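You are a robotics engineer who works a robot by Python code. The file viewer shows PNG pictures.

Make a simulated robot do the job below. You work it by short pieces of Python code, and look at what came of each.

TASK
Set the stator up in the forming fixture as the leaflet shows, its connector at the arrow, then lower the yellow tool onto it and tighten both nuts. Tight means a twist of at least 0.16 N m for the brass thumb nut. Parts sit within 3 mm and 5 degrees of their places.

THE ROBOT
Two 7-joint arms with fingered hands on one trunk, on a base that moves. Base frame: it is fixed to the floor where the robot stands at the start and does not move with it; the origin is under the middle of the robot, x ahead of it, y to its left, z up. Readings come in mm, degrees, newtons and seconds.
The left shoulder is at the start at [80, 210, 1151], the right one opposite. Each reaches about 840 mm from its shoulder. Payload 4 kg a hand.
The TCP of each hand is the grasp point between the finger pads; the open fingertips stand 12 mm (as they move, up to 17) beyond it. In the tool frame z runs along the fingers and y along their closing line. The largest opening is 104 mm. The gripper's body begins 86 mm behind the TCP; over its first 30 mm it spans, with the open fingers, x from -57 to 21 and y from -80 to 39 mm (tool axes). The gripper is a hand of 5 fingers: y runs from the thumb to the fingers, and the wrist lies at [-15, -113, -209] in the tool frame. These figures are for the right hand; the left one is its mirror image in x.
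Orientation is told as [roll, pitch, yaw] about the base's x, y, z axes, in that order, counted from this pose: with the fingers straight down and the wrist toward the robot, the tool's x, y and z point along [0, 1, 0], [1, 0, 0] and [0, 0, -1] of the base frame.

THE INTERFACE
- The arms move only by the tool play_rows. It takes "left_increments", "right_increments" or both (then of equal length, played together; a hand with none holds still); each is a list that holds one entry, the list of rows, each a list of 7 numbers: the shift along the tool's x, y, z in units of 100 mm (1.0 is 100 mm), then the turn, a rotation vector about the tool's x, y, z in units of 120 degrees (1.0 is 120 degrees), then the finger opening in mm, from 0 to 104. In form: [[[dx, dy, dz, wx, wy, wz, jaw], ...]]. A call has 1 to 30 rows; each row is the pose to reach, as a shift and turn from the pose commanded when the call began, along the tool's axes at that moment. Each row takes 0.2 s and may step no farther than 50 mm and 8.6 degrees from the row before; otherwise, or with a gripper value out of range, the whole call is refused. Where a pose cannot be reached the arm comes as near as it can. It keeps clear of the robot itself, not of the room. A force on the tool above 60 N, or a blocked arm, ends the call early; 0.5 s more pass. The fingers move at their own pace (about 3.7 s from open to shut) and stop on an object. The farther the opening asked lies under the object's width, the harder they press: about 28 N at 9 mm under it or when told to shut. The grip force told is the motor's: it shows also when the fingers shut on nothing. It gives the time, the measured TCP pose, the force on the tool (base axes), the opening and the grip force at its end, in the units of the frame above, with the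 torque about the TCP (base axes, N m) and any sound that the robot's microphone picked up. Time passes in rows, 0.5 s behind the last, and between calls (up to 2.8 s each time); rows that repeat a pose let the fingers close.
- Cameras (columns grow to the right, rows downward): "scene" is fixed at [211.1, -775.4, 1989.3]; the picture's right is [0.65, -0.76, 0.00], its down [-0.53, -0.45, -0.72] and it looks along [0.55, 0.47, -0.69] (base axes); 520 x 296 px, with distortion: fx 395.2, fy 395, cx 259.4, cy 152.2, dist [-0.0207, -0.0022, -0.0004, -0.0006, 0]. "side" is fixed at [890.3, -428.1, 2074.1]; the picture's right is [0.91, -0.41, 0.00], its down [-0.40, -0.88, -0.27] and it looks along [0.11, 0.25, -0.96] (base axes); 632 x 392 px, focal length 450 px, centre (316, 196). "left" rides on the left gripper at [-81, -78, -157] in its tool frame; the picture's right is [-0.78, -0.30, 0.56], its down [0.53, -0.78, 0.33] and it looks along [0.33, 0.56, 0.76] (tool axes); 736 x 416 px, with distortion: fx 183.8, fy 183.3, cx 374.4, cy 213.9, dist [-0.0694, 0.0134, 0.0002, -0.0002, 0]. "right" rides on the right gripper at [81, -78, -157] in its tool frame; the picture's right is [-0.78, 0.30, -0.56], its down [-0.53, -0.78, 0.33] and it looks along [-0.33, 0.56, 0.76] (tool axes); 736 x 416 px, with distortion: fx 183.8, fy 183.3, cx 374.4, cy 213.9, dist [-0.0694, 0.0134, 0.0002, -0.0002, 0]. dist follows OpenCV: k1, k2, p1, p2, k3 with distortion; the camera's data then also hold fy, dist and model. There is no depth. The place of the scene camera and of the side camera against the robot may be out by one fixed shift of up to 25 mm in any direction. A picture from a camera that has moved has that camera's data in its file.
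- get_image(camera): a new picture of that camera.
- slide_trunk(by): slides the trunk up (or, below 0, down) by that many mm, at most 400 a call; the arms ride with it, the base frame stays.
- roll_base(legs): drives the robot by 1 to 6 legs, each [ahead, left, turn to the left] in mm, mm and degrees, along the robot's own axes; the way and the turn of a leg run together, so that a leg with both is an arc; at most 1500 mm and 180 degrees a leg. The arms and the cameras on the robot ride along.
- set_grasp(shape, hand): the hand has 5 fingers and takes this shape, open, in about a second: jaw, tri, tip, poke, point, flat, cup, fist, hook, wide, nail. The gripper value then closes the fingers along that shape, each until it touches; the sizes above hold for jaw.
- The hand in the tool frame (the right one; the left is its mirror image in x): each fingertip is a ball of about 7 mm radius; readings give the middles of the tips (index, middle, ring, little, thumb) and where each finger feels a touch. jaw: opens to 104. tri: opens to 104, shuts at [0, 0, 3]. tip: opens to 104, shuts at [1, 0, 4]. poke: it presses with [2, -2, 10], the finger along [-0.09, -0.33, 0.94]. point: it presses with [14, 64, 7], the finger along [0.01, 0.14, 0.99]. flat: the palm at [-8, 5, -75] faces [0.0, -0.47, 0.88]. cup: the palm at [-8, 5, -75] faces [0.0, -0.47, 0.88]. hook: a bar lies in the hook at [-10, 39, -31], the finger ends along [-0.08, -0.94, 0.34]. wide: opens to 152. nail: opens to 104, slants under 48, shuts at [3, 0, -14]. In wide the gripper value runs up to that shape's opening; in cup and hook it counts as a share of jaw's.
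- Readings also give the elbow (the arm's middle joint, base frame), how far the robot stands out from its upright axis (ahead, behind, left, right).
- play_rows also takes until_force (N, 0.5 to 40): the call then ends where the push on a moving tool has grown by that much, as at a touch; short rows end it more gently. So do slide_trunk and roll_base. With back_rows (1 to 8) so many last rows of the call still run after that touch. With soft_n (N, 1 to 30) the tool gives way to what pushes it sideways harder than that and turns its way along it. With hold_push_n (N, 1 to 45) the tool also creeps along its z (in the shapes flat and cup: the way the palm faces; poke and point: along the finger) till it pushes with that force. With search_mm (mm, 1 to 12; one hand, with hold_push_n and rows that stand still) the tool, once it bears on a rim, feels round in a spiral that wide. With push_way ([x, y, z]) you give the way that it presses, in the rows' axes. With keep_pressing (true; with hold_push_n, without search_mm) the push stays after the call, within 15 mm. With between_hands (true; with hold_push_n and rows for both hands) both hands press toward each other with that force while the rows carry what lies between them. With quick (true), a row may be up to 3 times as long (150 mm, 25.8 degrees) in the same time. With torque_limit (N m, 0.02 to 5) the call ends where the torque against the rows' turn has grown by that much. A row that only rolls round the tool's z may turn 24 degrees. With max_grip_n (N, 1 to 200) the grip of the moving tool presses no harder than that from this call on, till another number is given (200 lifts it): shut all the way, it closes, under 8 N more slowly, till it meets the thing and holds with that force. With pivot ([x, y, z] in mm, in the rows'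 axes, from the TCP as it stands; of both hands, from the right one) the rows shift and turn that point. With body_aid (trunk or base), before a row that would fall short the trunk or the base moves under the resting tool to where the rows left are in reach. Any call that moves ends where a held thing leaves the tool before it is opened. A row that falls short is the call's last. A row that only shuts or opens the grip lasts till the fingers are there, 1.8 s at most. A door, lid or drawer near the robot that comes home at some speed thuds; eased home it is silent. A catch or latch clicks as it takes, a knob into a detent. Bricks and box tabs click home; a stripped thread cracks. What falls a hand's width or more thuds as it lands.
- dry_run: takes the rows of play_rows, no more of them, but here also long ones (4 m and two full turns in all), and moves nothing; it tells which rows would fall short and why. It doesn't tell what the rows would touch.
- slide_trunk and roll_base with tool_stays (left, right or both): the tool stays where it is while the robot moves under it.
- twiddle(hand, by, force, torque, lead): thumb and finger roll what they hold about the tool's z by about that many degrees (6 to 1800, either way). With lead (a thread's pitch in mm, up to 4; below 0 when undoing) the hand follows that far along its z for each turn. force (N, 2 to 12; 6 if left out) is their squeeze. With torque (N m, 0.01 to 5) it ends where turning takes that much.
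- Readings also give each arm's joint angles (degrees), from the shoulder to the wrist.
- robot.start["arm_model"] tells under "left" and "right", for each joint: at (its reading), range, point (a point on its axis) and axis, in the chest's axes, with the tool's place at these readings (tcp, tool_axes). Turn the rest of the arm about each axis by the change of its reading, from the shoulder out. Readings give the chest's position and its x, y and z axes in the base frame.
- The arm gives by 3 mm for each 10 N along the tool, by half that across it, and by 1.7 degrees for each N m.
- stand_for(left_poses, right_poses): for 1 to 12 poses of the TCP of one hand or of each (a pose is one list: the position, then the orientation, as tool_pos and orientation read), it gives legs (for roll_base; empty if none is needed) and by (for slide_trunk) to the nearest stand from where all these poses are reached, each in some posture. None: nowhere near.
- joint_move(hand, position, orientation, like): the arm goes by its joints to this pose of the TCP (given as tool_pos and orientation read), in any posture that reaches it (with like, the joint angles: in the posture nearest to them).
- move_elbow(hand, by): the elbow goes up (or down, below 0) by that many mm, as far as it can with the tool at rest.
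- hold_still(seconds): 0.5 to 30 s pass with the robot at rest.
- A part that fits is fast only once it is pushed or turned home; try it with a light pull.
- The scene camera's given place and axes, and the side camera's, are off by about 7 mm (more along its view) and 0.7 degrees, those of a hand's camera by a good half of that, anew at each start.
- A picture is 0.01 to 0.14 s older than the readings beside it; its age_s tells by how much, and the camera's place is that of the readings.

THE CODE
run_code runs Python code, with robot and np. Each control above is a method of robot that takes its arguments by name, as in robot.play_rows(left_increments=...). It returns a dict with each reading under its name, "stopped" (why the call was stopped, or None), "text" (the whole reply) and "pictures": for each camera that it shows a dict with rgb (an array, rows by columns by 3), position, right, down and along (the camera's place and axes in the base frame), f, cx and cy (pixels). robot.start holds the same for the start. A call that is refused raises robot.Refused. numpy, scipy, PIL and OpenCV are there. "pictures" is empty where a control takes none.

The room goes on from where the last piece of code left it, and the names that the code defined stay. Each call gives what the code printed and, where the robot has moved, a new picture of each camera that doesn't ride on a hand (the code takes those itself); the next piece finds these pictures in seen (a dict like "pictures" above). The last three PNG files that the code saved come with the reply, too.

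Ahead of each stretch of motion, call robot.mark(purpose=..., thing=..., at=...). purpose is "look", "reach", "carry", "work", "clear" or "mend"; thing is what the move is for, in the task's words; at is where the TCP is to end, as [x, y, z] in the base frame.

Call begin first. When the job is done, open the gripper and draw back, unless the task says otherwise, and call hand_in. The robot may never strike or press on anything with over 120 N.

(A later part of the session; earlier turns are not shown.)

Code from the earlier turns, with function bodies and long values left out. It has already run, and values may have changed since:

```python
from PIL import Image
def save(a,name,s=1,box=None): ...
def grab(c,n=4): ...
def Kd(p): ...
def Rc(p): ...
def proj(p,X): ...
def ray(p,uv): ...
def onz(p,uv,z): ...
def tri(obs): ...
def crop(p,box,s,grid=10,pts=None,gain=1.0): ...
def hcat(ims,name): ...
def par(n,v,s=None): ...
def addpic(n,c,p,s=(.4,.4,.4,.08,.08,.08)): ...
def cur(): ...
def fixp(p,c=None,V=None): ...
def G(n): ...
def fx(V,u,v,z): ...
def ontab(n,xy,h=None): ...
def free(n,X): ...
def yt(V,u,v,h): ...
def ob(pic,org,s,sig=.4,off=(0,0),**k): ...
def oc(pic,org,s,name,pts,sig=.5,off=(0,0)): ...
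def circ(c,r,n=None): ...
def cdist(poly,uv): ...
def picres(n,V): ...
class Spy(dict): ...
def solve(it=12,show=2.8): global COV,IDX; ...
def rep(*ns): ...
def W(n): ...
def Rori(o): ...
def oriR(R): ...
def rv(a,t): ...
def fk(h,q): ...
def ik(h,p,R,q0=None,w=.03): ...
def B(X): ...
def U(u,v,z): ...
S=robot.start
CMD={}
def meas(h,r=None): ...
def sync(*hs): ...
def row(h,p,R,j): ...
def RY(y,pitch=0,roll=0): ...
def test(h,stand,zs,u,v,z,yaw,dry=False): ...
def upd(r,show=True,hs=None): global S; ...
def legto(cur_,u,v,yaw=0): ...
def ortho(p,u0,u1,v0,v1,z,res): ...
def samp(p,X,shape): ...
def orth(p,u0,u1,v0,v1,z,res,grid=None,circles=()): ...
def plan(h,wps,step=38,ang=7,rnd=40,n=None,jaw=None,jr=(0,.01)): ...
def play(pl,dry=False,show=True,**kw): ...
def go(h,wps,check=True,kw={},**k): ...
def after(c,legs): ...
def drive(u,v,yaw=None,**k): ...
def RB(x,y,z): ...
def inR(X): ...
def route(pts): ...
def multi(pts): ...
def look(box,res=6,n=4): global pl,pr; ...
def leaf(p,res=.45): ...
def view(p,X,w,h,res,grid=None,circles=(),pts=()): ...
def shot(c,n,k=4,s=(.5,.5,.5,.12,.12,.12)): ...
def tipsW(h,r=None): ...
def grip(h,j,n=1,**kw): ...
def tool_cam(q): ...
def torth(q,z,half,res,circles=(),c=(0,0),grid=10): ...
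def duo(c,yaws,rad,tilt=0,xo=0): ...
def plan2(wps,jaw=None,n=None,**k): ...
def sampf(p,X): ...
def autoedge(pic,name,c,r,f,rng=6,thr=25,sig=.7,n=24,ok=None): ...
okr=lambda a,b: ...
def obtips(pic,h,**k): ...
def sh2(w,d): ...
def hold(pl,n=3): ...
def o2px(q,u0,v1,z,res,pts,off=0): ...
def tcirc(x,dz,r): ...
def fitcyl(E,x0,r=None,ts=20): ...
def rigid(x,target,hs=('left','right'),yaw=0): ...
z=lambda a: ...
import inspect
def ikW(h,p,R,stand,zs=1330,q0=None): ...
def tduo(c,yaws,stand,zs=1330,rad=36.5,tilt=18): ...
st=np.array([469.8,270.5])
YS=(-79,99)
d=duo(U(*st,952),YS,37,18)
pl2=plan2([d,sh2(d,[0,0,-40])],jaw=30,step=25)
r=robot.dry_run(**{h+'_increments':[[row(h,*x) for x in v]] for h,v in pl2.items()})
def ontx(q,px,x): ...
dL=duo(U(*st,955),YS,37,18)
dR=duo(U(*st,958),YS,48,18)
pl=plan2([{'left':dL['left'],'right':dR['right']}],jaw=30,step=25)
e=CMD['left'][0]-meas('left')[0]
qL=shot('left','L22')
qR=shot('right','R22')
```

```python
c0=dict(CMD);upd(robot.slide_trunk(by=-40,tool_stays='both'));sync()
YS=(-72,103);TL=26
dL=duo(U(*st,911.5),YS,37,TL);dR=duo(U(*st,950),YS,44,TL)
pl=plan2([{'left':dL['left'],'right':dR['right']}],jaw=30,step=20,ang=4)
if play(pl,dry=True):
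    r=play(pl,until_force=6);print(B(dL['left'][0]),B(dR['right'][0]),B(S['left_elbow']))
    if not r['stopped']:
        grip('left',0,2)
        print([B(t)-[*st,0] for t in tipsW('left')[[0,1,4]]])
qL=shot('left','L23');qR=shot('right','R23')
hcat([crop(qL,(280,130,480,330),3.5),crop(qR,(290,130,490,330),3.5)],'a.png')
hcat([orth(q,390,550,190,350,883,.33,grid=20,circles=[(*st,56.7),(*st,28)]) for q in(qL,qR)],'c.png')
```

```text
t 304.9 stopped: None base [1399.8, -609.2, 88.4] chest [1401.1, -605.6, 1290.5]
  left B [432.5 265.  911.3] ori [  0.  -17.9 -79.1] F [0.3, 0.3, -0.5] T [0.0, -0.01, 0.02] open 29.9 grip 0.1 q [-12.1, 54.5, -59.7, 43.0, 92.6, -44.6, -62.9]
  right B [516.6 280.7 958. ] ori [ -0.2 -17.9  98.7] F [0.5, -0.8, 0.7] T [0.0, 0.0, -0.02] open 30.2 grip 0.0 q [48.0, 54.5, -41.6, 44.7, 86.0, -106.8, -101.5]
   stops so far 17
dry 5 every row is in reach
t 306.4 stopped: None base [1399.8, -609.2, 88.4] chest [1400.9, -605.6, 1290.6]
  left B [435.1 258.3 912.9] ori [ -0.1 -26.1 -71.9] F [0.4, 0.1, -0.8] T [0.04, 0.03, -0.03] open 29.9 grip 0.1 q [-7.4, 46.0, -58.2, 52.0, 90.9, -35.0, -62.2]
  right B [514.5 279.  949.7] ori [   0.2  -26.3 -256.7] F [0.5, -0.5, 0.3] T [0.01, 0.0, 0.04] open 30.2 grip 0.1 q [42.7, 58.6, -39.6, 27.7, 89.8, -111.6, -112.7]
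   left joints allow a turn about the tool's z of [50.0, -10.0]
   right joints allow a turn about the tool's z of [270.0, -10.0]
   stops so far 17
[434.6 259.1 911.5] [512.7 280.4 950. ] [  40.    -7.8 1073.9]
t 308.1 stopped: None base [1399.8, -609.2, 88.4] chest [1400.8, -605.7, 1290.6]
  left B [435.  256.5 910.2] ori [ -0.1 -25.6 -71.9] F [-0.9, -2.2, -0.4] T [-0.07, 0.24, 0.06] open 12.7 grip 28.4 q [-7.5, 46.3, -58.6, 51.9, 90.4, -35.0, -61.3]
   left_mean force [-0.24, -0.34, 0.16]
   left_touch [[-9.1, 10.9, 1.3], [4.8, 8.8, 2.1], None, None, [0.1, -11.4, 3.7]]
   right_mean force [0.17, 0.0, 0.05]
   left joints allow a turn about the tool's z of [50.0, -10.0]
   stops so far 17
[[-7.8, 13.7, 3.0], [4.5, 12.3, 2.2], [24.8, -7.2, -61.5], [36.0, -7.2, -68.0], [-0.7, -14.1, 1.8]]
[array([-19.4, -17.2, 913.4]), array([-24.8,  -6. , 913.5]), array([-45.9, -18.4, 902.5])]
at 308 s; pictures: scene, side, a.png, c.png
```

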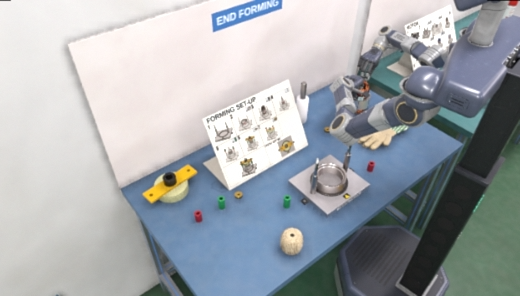

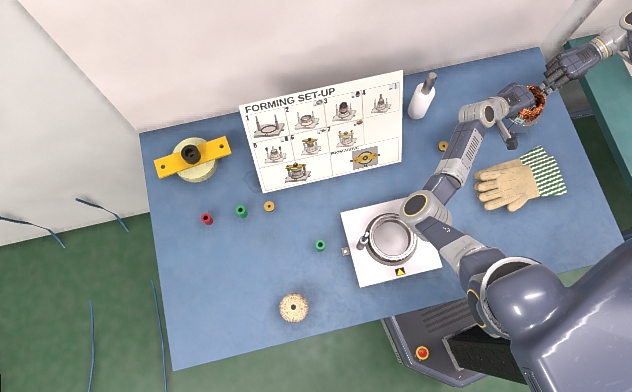

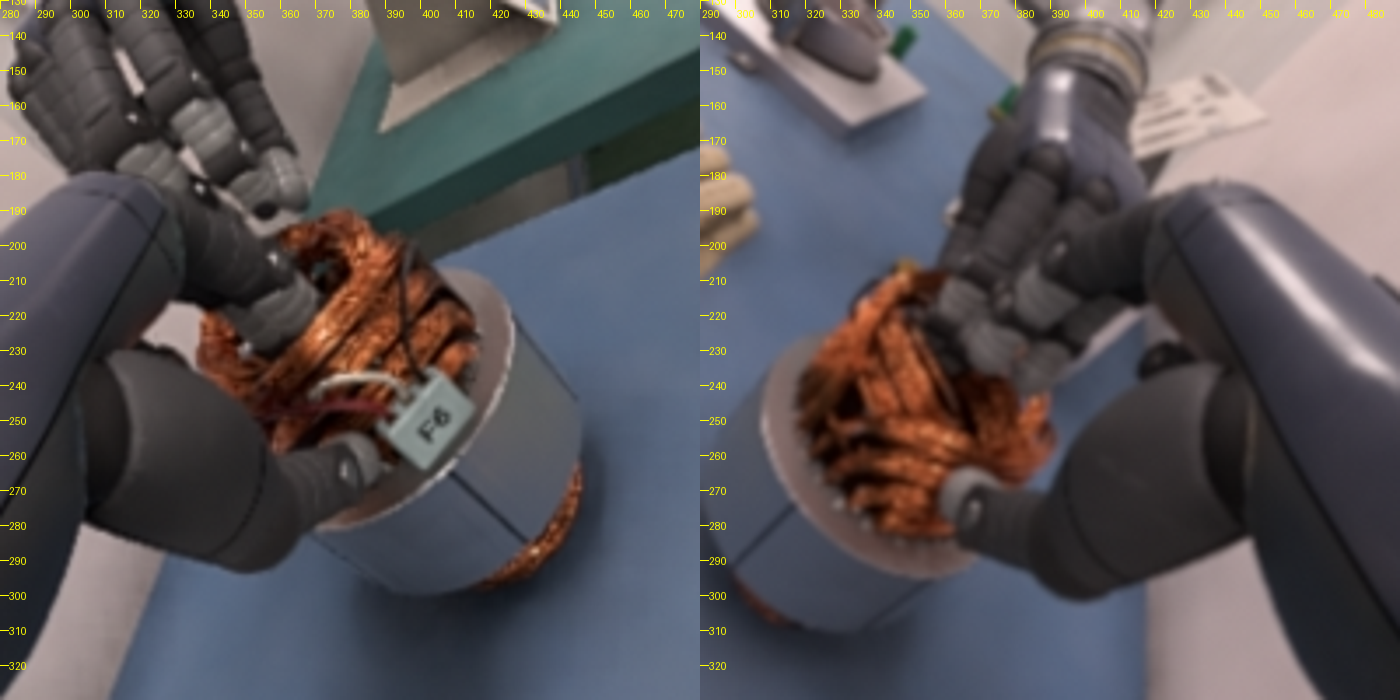

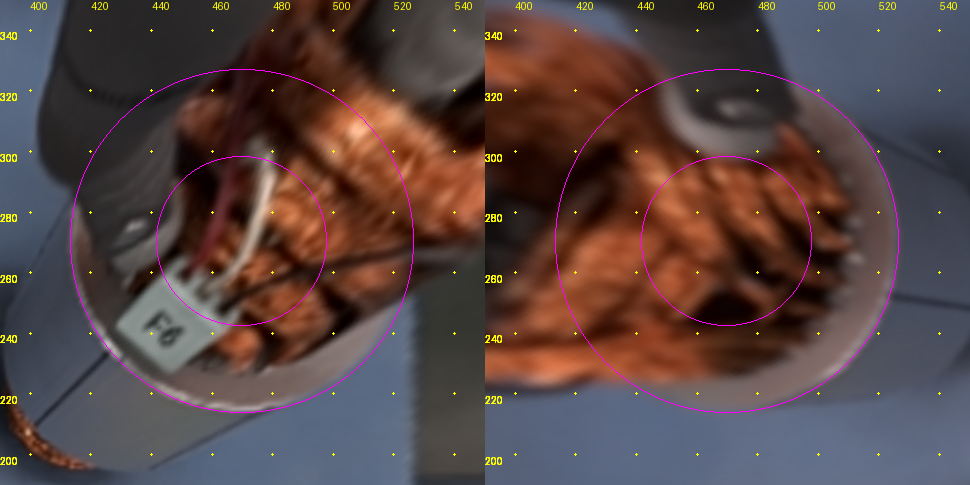

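```python
dR=duo(U(*st,910.5),(-72,101),38,24)['right']
e=CMD['right'][0]-meas('right')[0];print(e);e[2]=0
r=go('right',[(dR[0]+[0,0,32]+e*.6,dR[1]),(dR[0]+e*.6,None)],step=11,rnd=5,kw=dict(until_force=6))
print([B(t)-[*st,0] for t in tipsW('right')[[0,1,4]]])
if not r['stopped']:
    grip('right',0,2)
    for h in CMD:print([B(t)-[*st,0] for t in tipsW(h)[[0,1,4]]])
    upd(S)
qL=shot('left','L24');qR=shot('right','R24')
hcat([crop(qL,(280,130,480,330),3.5),crop(qR,(290,130,490,330),3.5)],'a.png')
```

```text
[-1.6  1.8  0.3]
dry 6 every row is in reach
t 310.3 stopped: None base [1399.8, -609.2, 88.4] chest [1400.8, -606.1, 1290.6]
  right B [506.  277.6 910.1] ori [   0.1  -23.8 -258.7] F [0.7, 0.3, -1.2] T [-0.02, -0.03, -0.04] open 30.2 grip 0.0 q [42.3, 55.1, -40.2, 27.6, 86.9, -106.5, -115.0]
   left_touch [[-8.0, 10.2, 2.2], [13.5, 8.6, 3.2], None, None, [2.4, -11.2, 3.9]]
   right joints allow a turn about the tool's z of [270.0, -20.0]
   stops so far 17
[array([ 16.3,  -5.1, 916.1]), array([ 12.9,  11.1, 915. ]), array([ 55. ,  10.8, 898.4])]
t 312.0 stopped: None base [1399.8, -609.2, 88.4] chest [1401.3, -605.8, 1290.0]
  right B [506.5 276.6 909. ] ori [   0.5  -23.5 -258.8] F [0.0, -4.4, 0.5] T [-0.14, -0.27, -0.02] open 9.0 grip 28.3 q [42.5, 55.0, -40.4, 28.2, 86.6, -106.4, -114.5]
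   left_mean force [-0.89, -2.59, 0.07]
   left_touch [[-7.3, 9.0, 1.2], [13.2, 9.4, 3.2], None, None, [3.1, -11.0, 4.0]]
   right_mean force [-0.45, -0.88, -0.07]
   right_touch [[7.9, 7.9, 3.3], [-9.5, 9.0, 1.7], None, None, [-1.5, -9.7, 3.3]]
   right joints allow a turn about the tool's z of [270.0, -20.0]
   stops so far 17
[[5.7, 11.3, 4.6], [-7.7, 10.9, 3.8], [-25.1, -6.8, -61.8], [-36.1, -7.3, -67.6], [-0.6, -13.8, 2.7]]
[array([-20.5, -15. , 912. ]), array([-26.8,   2.6, 911.6]), array([-48.2, -15.2, 900.7])]
[array([ 25.9,  -1.9, 909.3]), array([ 23.9,  11.4, 909.8]), array([ 47.9,   9. , 901. ])]
t 312.0 stopped: None base [1399.8, -609.2, 88.4] chest [1401.3, -605.8, 1290.0]
  left B [434.6 257.9 909.4] ori [ -0.2 -25.7 -71.9] F [-1.3, -1.5, -0.3] T [-0.1, 0.23, 0.07] open 13.2 grip 27.5 q [-7.6, 46.4, -58.6, 51.8, 90.5, -35.2, -61.4]
  right B [506.5 276.6 909. ] ori [   0.5  -23.5 -258.8] F [0.0, -4.4, 0.5] T [-0.14, -0.27, -0.02] open 9.0 grip 28.3 q [42.5, 55.0, -40.4, 28.2, 86.6, -106.4, -114.5]
   left_mean force [-0.89, -2.59, 0.07]
   left_touch [[-7.3, 9.0, 1.2], [13.2, 9.4, 3.2], None, None, [3.1, -11.0, 4.0]]
   right_mean force [-0.45, -0.88, -0.07]
   right_touch [[7.9, 7.9, 3.3], [-9.5, 9.0, 1.7], None, None, [-1.5, -9.7, 3.3]]
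   right joints allow a turn about the tool's z of [270.0, -20.0]
   stops so far 17
at 312 s; pictures: scene, side, a.png
```

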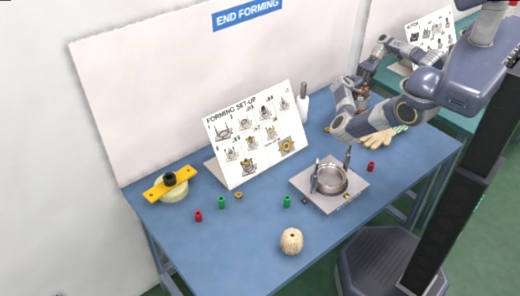

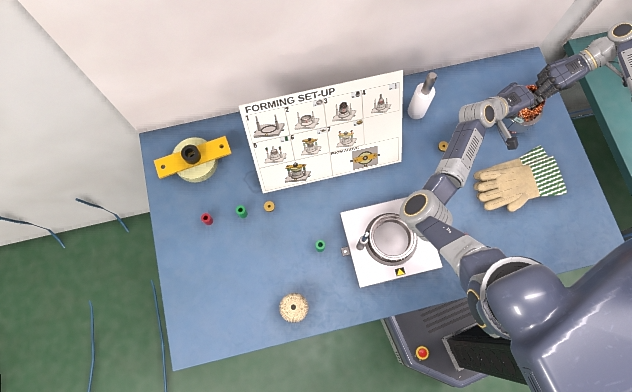

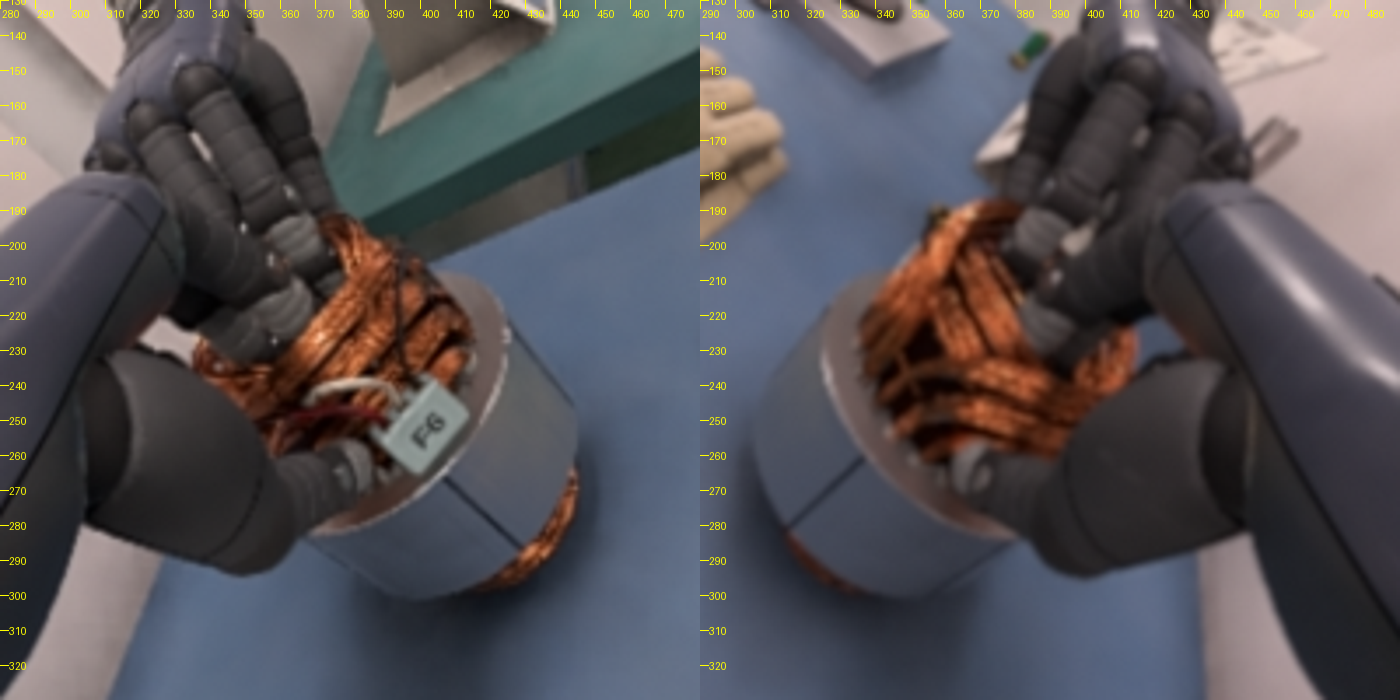

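```python
robot.mark(purpose='carry',thing='stator',at=list(U(0,0,934)))
g0={h:meas(h) for h in CMD}
r=play(hold(plan2([sh2(CMD,np.array([0,0,25.]))],step=6),1))
for h in CMD:print(S[h+'_fingertips'])
qL=shot('left','L25');qR=shot('right','R25')
hcat([crop(qL,(280,130,480,330),3.5),crop(qR,(290,130,490,330),3.5)],'a.png')
```

```text
t 314.1 stopped: None base [1399.8, -609.2, 88.4] chest [1402.9, -603.3, 1288.8]
  left B [435.2 259.5 933.3] ori [ -0.3 -25.6 -71.8] F [2.2, 0.1, -10.2] T [-0.11, 0.18, 0.14] open 11.5 grip 27.8 q [-5.7, 47.7, -59.9, 56.2, 86.6, -36.1, -54.8]
  right B [506.8 278.7 932.8] ori [   0.5  -23.2 -259. ] F [-0.3, 0.3, -16.1] T [-0.04, -0.41, -0.15] open 6.6 grip 28.1 q [44.3, 54.4, -39.4, 35.1, 86.7, -108.1, -109.0]
   left_touch [[-7.0, 10.5, 1.9], [7.1, 8.5, 2.0], None, None, [2.9, -10.4, 3.8]]
   right_touch [[6.1, 8.1, 2.3], [-6.6, 7.1, 2.2], None, None, [-0.7, -10.8, 5.2]]
   left joints allow a turn about the tool's z of [50.0, -10.0]
   right joints allow a turn about the tool's z of [280.0, -20.0]
   stops so far 17
[[-5.7, 12.4, 3.3], [6.3, 10.7, 3.6], [25.9, -3.2, -66.2], [36.7, -4.9, -71.5], [1.6, -15.6, 2.1]]
[[7.0, 11.0, 4.2], [-5.1, 9.7, 3.2], [-25.1, -3.7, -65.9], [-37.2, -5.5, -71.3], [0.4, -15.0, 2.6]]
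at 314 s; pictures: scene, side, a.png
```

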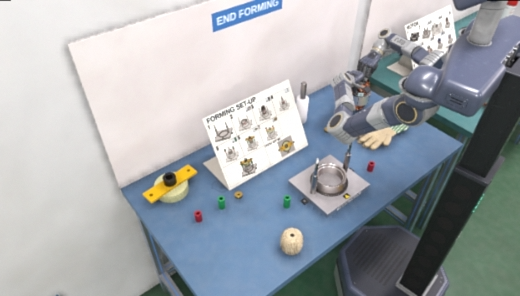

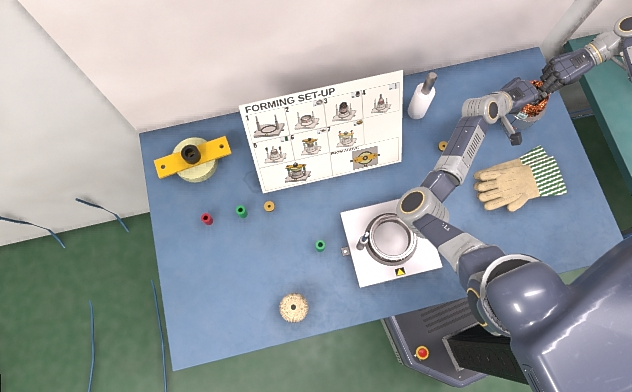

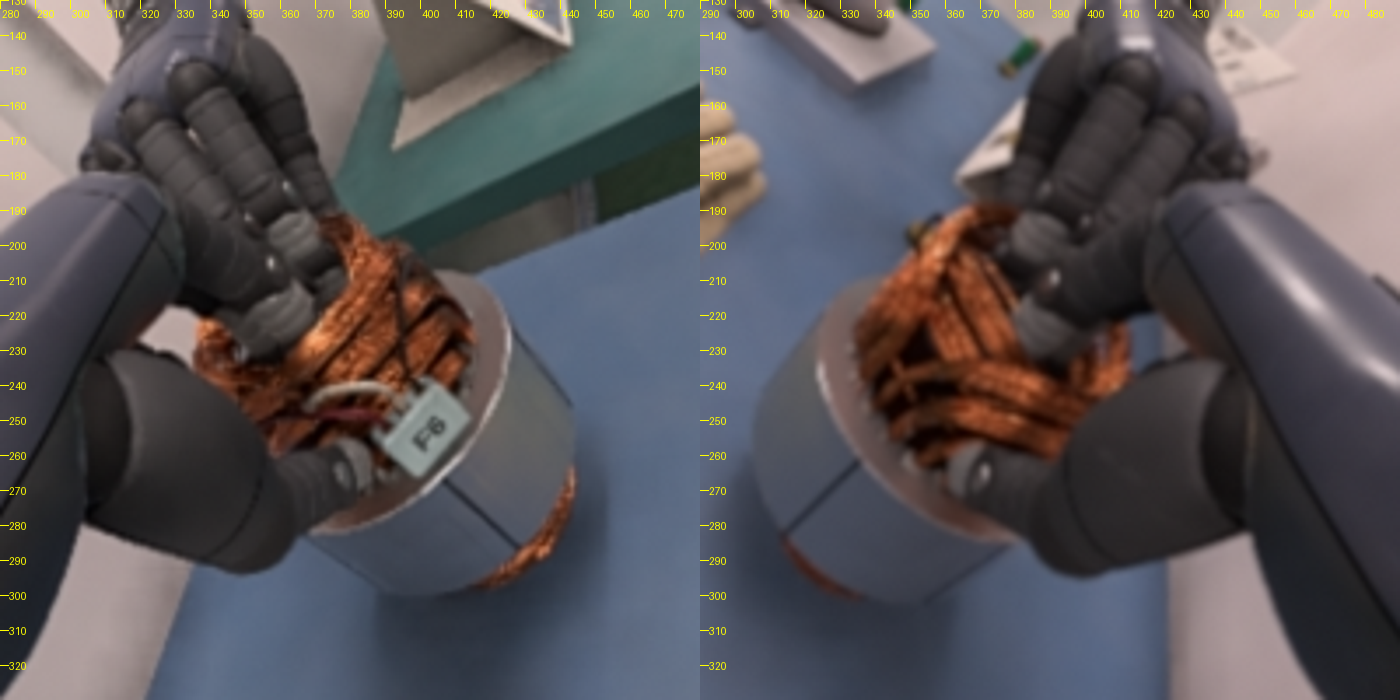

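```python
r=upd(robot.slide_trunk(by=65));sync()
if not r['stopped'] and r['left_ft_force'][2]+r['right_ft_force'][2]<-22:
    drive(270,-355,41);upd(S)
print(B(S['left_elbow']),B(S['right_elbow']))
qL=shot('left','L26');qR=shot('right','R26')
hcat([crop(qL,(280,130,480,330),3.5),crop(qR,(290,130,490,330),3.5)],'a.png')
hcat([Image.fromarray(q['rgb'].astype(np.uint8)) for q in(qL,qR)],'b.png')
```

```text
t 315.4 stopped: None base [1399.8, -609.2, 88.4] chest [1403.3, -602.8, 1354.4]
  left B [436.1 261.2 998.6] ori [ -0.2 -25.6 -71.6] F [3.9, 5.7, -12.8] T [-0.07, 0.29, 0.09] open 11.2 grip 28.2 q [-5.3, 48.2, -60.8, 56.3, 86.8, -35.8, -54.2]
  right B [506.5 278.3 998.9] ori [   0.6  -23.6 -258.4] F [-4.3, -5.0, -14.2] T [-0.07, -0.34, 0.18] open 9.2 grip 28.0 q [44.4, 54.6, -40.3, 34.9, 87.6, -108.4, -109.2]
   left_touch [[-6.5, 10.5, 2.6], [6.4, 8.4, 1.7], None, None, [2.1, -10.9, 4.1]]
   right_touch [[0.5, 7.1, 2.3], [-14.7, 7.1, 2.4], None, None, [-4.3, -10.8, 4.6]]
   stops so far 17
leg [-80.1  49.3  32. ] t 318.0 None at [ 268.5 -355.2  119.7] [1369.9, -692.3, 1353.9]
t 318.0 stopped: None base [1370.8, -697.8, 119.7] chest [1369.9, -692.3, 1353.9]
  left B [128.  170.6 999.9] ori [ -0.2 -25.3 -40.4] F [3.5, 2.5, -13.5] T [-0.28, 0.25, 0.09] open 11.6 grip 28.1 q [-5.2, 48.2, -60.9, 56.8, 86.6, -36.1, -53.8]
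  right B [177.2 224.1 999.2] ori [   0.3  -23.5 -227.4] F [-2.6, -3.0, -14.3] T [0.11, -0.32, -0.12] open 7.4 grip 28.2 q [44.5, 54.5, -40.1, 35.4, 87.7, -108.0, -108.8]
   left_touch [[-8.6, 10.3, 2.7], [9.1, 7.0, 2.1], None, None, [0.3, -11.8, 4.5]]
   right_touch [[2.1, 8.6, 1.5], [-5.3, 9.7, 2.3], None, None, [-2.7, -10.8, 5.0]]
   stops so far 17
[ -81.7 -264.7 1146.2] [ 408.    75.6 1168.2]
at 318 s; pictures: scene, side, a.png, b.png
```

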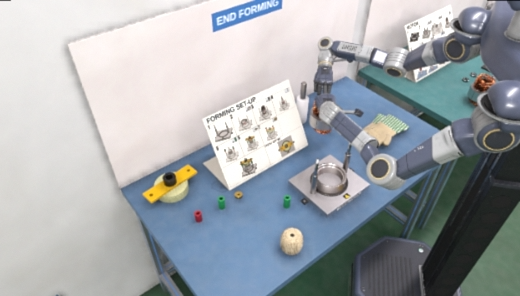

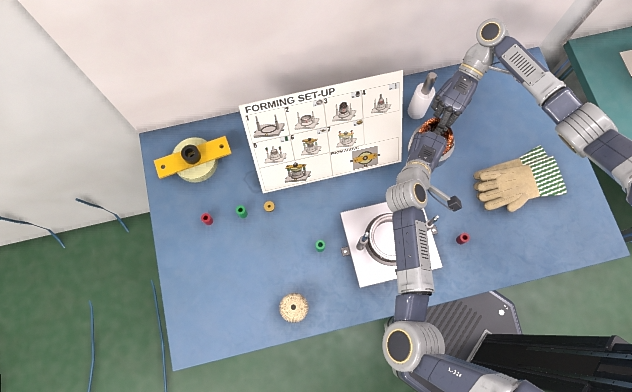

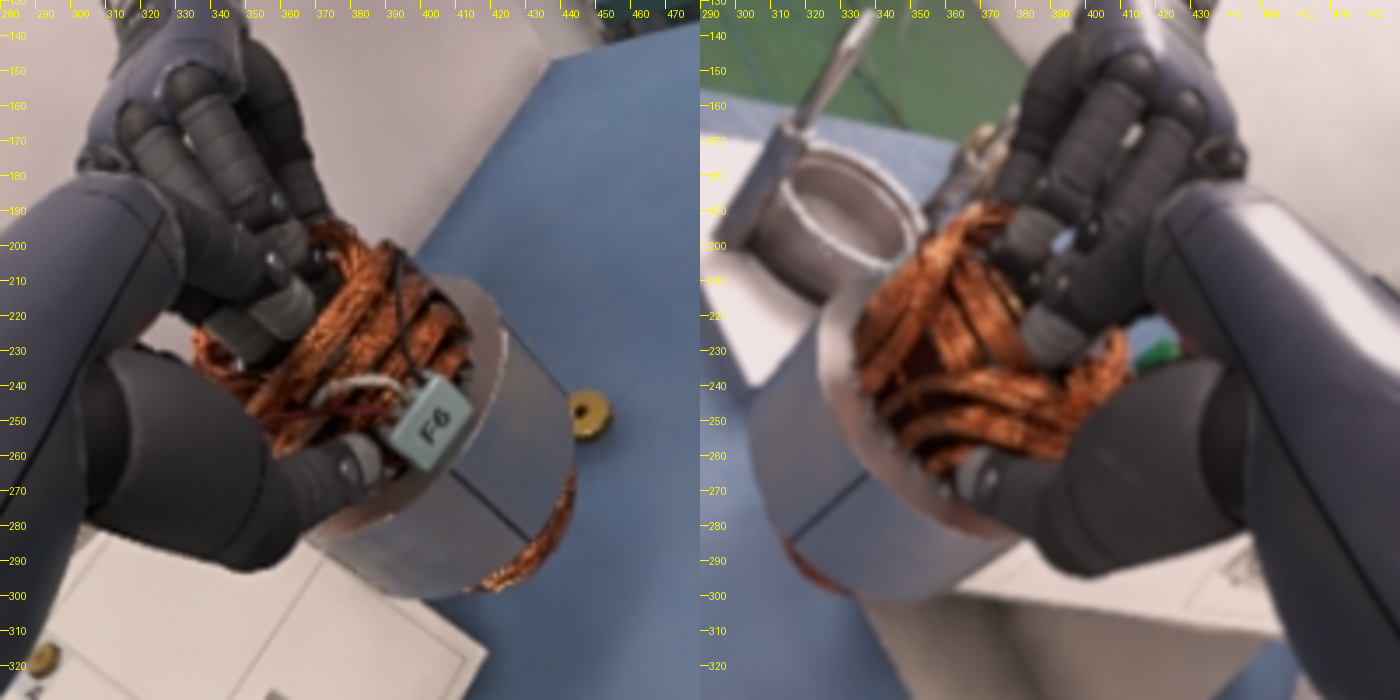

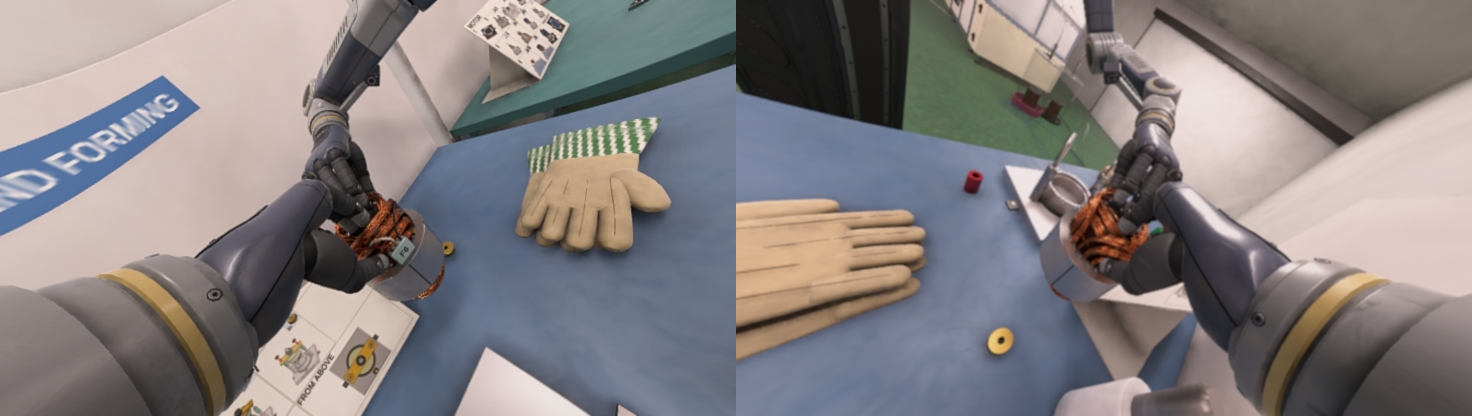

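```python
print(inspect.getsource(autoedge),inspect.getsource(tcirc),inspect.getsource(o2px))
def pred():
    return np.mean([B(meas(h)[0]+meas(h)[1]@g0[h][1].T@(U(*st,883)-g0[h][0])) for h in CMD],0)
c=pred();print(c)
hcat([orth(q,c[0]-85,c[0]+85,c[1]-95,c[1]+75,c[2],.25,grid=20,circles=[(*c[:2],56.7),(*c[:2],1)]) for q in(qL,qR)],'a.png')
hcat([orth(q,c[0]-85,c[0]+85,c[1]-95,c[1]+75,c[2]-50,.25,grid=20,circles=[(*c[:2],56.7),(*c[:2],1)]) for q in(qL,qR)],'b.png')
hcat([orth(G(n),st[0]-85,st[0]+85,st[1]-95,st[1]+75,833,.25,grid=20,circles=[(*st,56.7),(*st,1)]) for n in('L23','R23')],'c.png')
```

```text
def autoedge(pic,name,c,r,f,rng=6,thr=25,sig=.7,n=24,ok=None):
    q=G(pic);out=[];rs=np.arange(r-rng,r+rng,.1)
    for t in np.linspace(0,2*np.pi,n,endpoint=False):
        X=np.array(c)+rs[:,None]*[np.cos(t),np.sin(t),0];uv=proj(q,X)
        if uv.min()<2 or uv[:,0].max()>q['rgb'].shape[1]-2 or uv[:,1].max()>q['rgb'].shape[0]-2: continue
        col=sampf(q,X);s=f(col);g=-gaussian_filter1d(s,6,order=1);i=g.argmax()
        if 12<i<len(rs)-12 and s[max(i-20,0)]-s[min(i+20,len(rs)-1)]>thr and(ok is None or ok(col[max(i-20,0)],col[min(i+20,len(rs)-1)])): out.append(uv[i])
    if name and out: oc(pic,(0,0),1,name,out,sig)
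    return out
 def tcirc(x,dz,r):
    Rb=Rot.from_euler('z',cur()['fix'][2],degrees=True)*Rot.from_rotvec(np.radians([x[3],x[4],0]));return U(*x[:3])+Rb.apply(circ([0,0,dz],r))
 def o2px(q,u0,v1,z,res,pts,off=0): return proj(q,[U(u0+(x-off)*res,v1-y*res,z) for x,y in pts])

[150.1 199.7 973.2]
at 318 s; pictures: a.png, b.png, c.png
```

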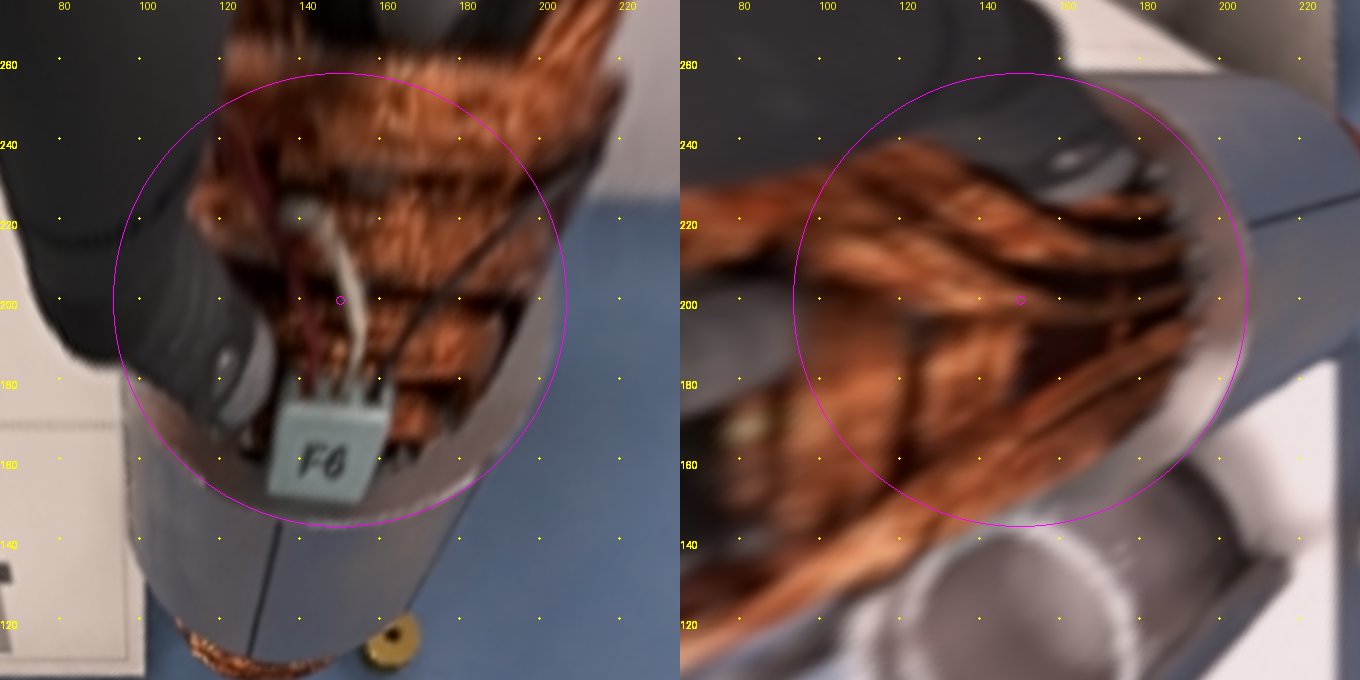

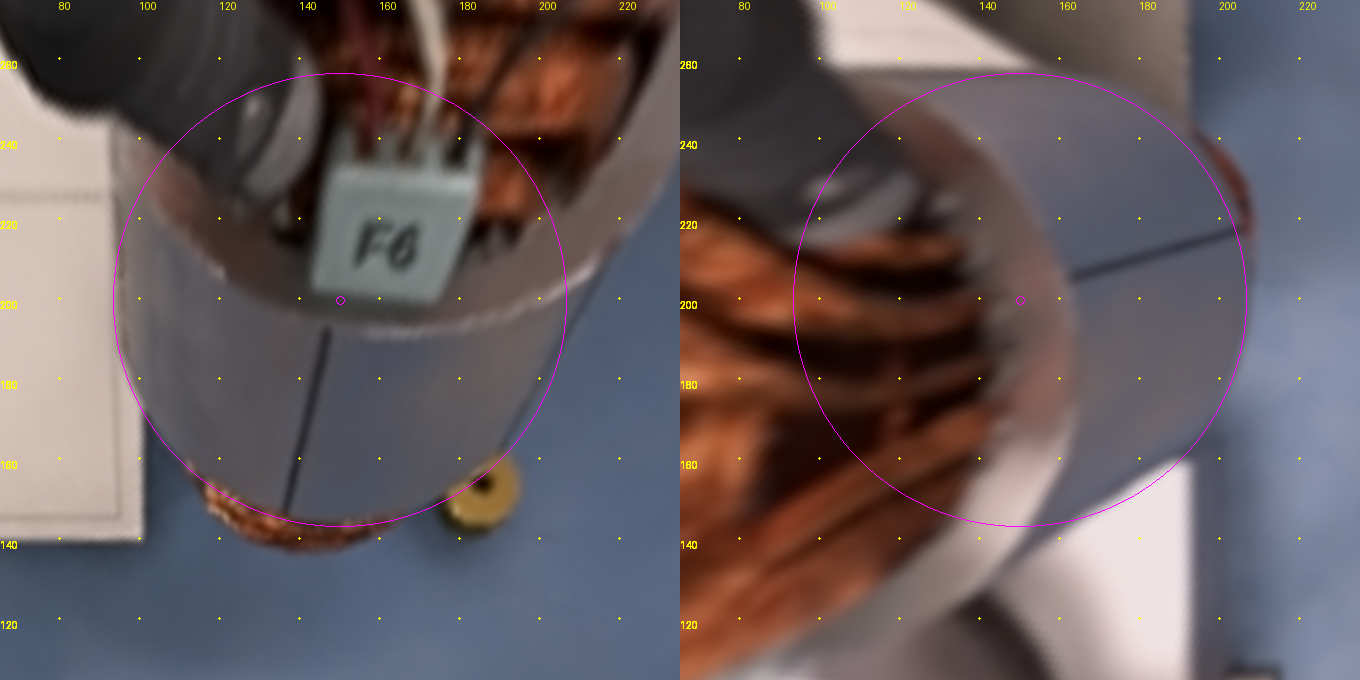

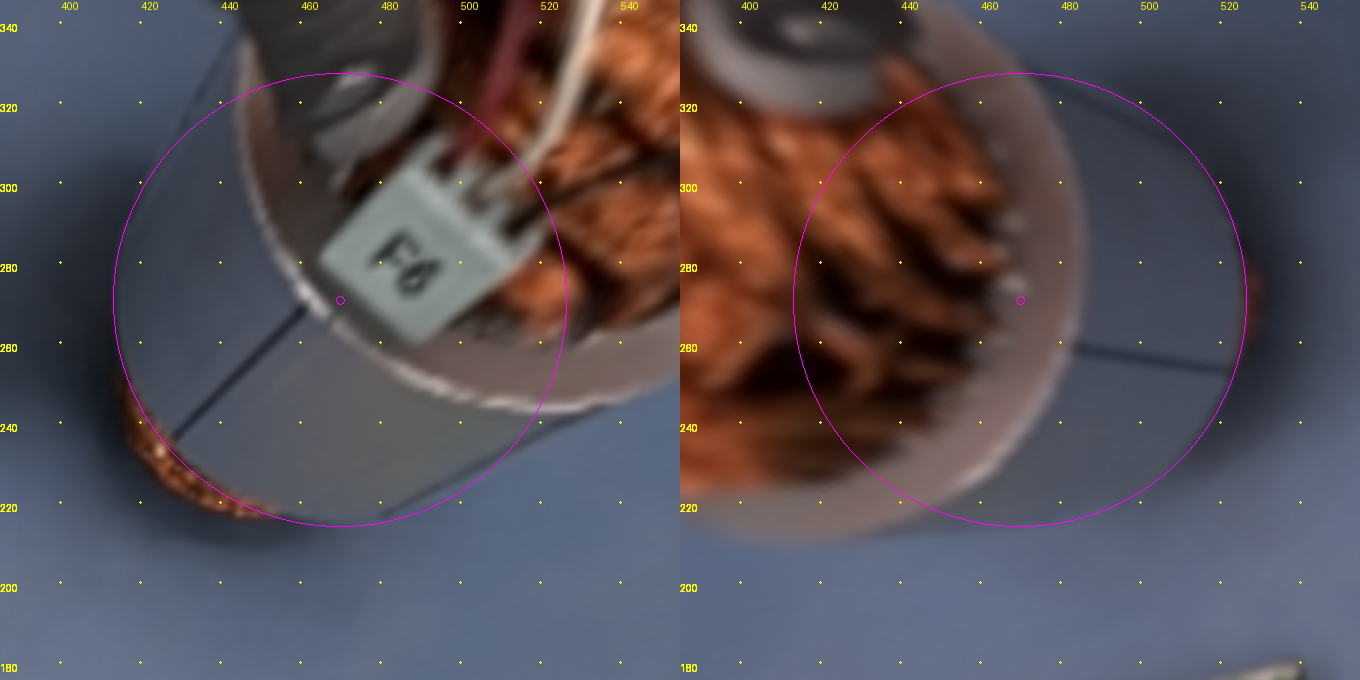

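```python
x=np.r_[c[0],c[1],c[2]-1,0,0]
w1=rigid(x,(0,140,970),yaw=4);w2=rigid(x,(0,0,964),yaw=6)
pl=plan2([w1,w2],step=20,rnd=70)
if play(pl,dry=True):
    r=play(hold(pl,1))
print(B(S['left_elbow']),B(S['right_elbow']))
qL=shot('left','L27');qR=shot('right','R27')
c=pred();print(c)
hcat([crop(qL,(280,150,520,390),3),crop(qR,(240,150,480,390),3)],'a.png')
hcat([orth(q,-85,85,-95,75,c[2]-51.5,.25,grid=20,circles=[(0,0,56.7),(0,0,1)]) for q in(qL,qR)],'b.png')
hcat([orth(q,-85,85,-95,75,866,.25,grid=20,circles=[(0,0,63.7),(0,0,1)]) for q in(qL,qR)],'c.png')
```

```text
dry 18 every row is in reach
t 322.0 stopped: None base [1370.8, -697.8, 119.6] chest [1368.2, -693.0, 1354.0]
  left B [-19.8 -34.3 991.5] ori [ -0.5 -25.1 -34.1] F [1.8, 2.7, -14.7] T [-0.23, 0.21, 0.13] open 10.6 grip 27.7 q [57.1, 19.9, -73.9, 93.6, 73.0, -65.1, -64.0]
  right B [ 24.1  25.9 991.8] ori [   0.7  -22.9 -221.7] F [-2.2, -2.6, -12.8] T [0.15, -0.2, -0.13] open 6.7 grip 27.8 q [31.8, 31.9, -43.9, 72.2, 81.5, -91.9, -83.8]
   left_touch [[-10.6, 9.7, 1.8], [7.8, 6.8, 1.4], None, None, [-0.5, -12.3, 5.5]]
   right_touch [[7.8, 6.7, 1.3], [-6.1, 7.1, 2.8], None, None, [-0.2, -11.0, 5.2]]
   left joints allow a turn about the tool's z of [160.0, -180.0]
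   right joints allow a turn about the tool's z of [170.0, -110.0]
   stops so far 17
[ -36.8 -463.8 1067.8] [ 370.1  -13.2 1093.9]
[ -0.4  -2.  965.1]
at 322 s; pictures: scene, side, a.png, b.png, c.png
```

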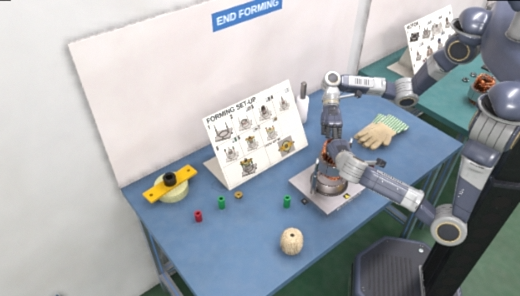

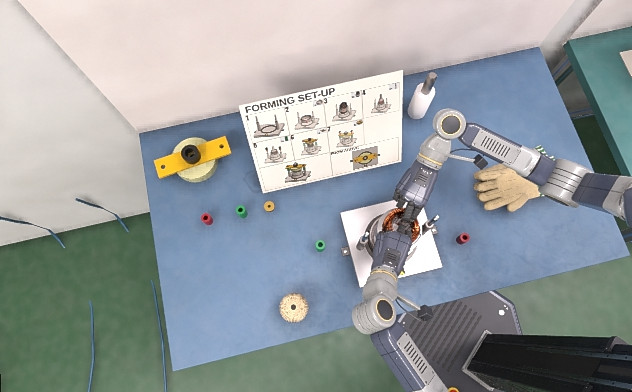

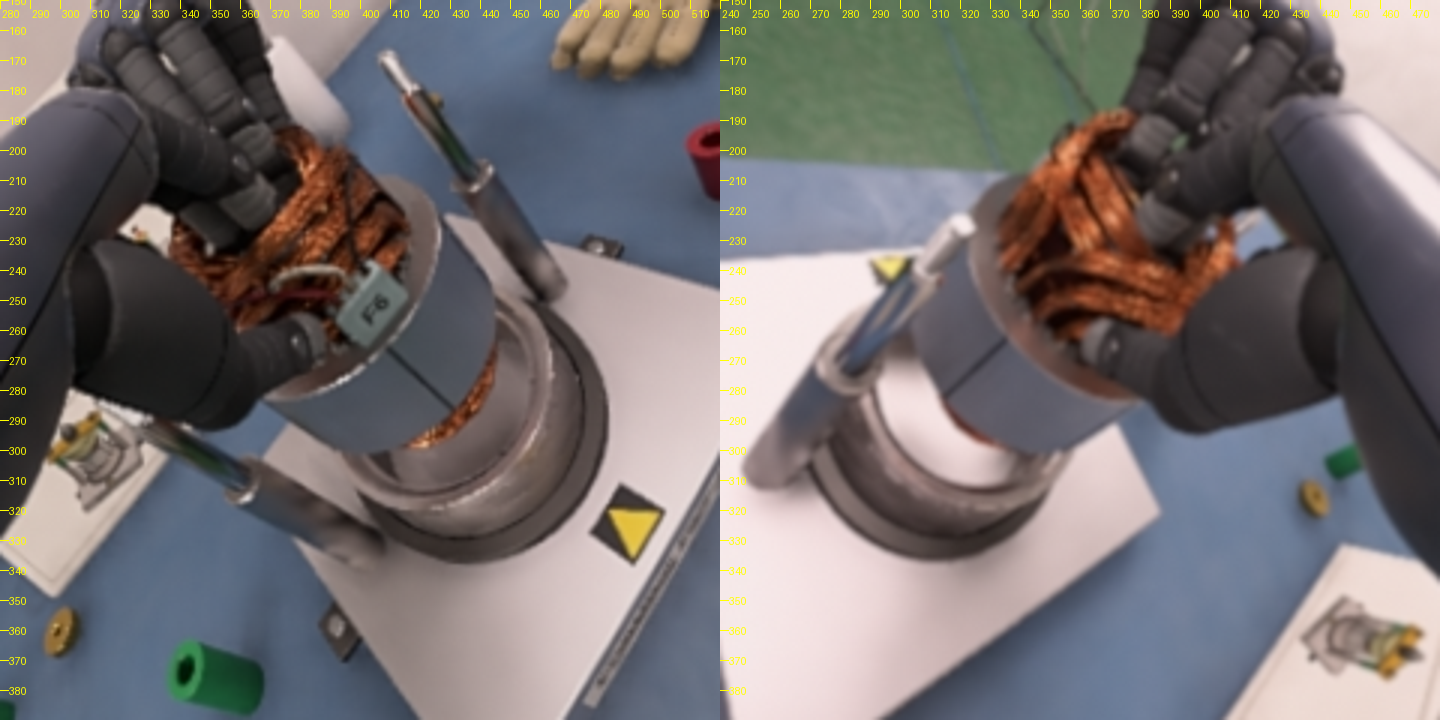

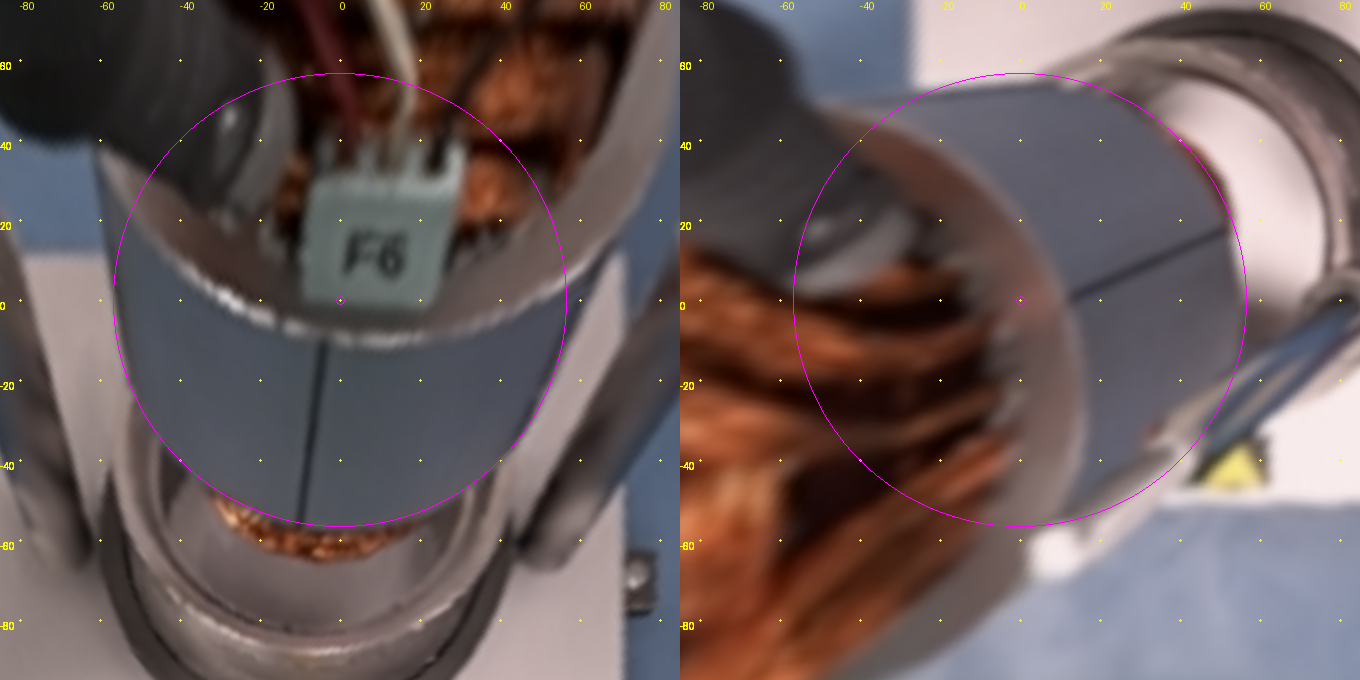

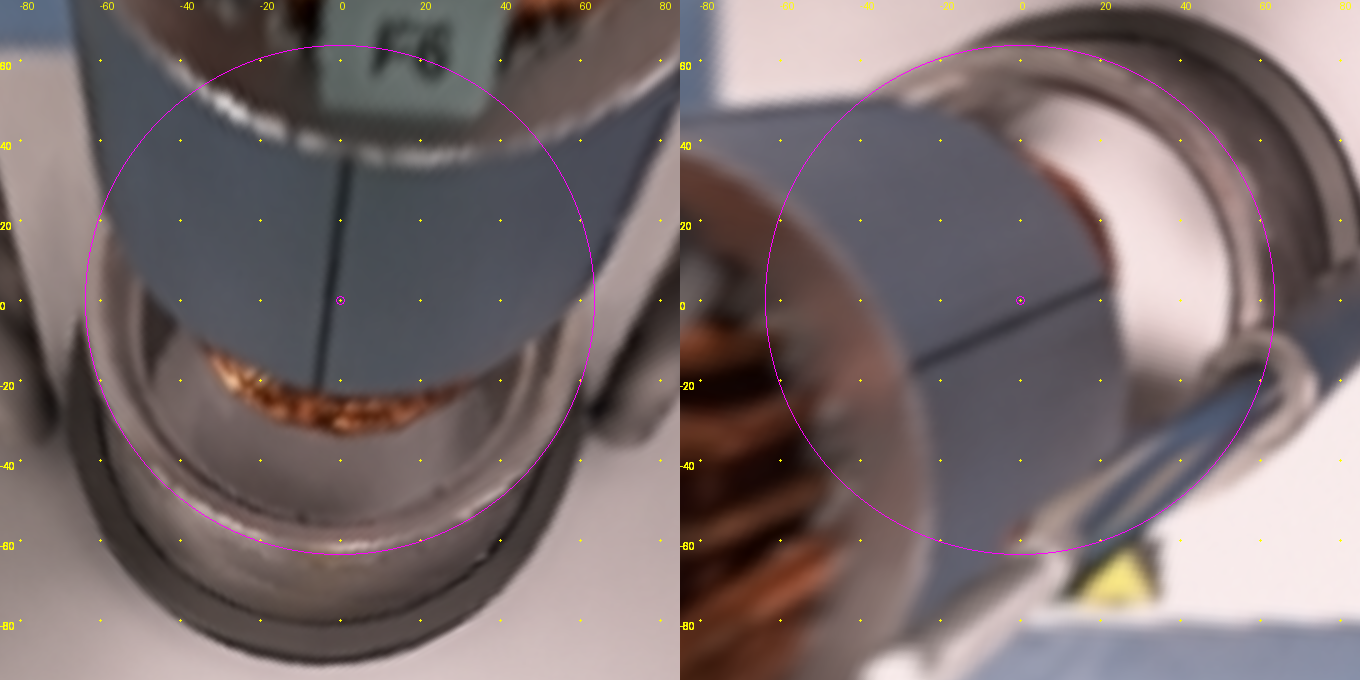

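```python
x=np.r_[-.7,-2.2,c[2]-1.5,0,0]
w1=rigid(x,(0,0,953),yaw=2);w2=rigid(x,(0,0,921),yaw=2)
pl=plan2([w1,w2],step=8,rnd=3)
if play(pl,dry=True):
    r=play(hold(pl,1),until_force=9)
qL=shot('left','L28');qR=shot('right','R28')
c=pred();print(c)
hcat([crop(qL,(280,150,520,390),3),crop(qR,(240,150,480,390),3)],'a.png')
hcat([orth(q,-85,85,-95,75,c[2]-51.5,.25,grid=20,circles=[(0,0,56.7),(0,0,1)]) for q in(qL,qR)],'b.png')
hcat([orth(q,-85,85,-95,75,866,.25,grid=20,circles=[(0,0,63.7),(0,0,1)]) for q in(qL,qR)],'c.png')
```

```text
dry 8 every row is in reach
t 324.4 stopped: None base [1370.8, -697.8, 119.6] chest [1368.4, -693.0, 1353.9]
  left B [-17.4 -29.2 947.3] ori [ -0.5 -25.  -32.3] F [-0.4, 3.3, -12.5] T [-0.3, 0.14, 0.14] open 10.6 grip 28.5 q [58.7, 15.3, -74.8, 87.5, 71.8, -61.9, -71.3]
  right B [ 25.8  27.7 947.6] ori [   0.3  -22.9 -219.3] F [-1.4, -3.2, -14.5] T [0.28, -0.23, 0.0] open 7.4 grip 28.1 q [30.8, 32.2, -45.6, 63.6, 82.3, -89.9, -92.8]
   left_touch [[-10.5, 8.9, 2.3], [8.1, 6.8, 1.9], None, None, [1.0, -11.8, 4.8]]
   right_touch [[2.8, 9.5, 2.2], [-5.8, 8.0, 1.6], None, None, [-1.1, -10.7, 4.7]]
   left joints allow a turn about the tool's z of [160.0, -100.0]
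   right joints allow a turn about the tool's z of [240.0, -100.0]
   stops so far 17
[  1.6   1.3 920.8]
at 324 s; pictures: scene, side, a.png, b.png, c.png
```

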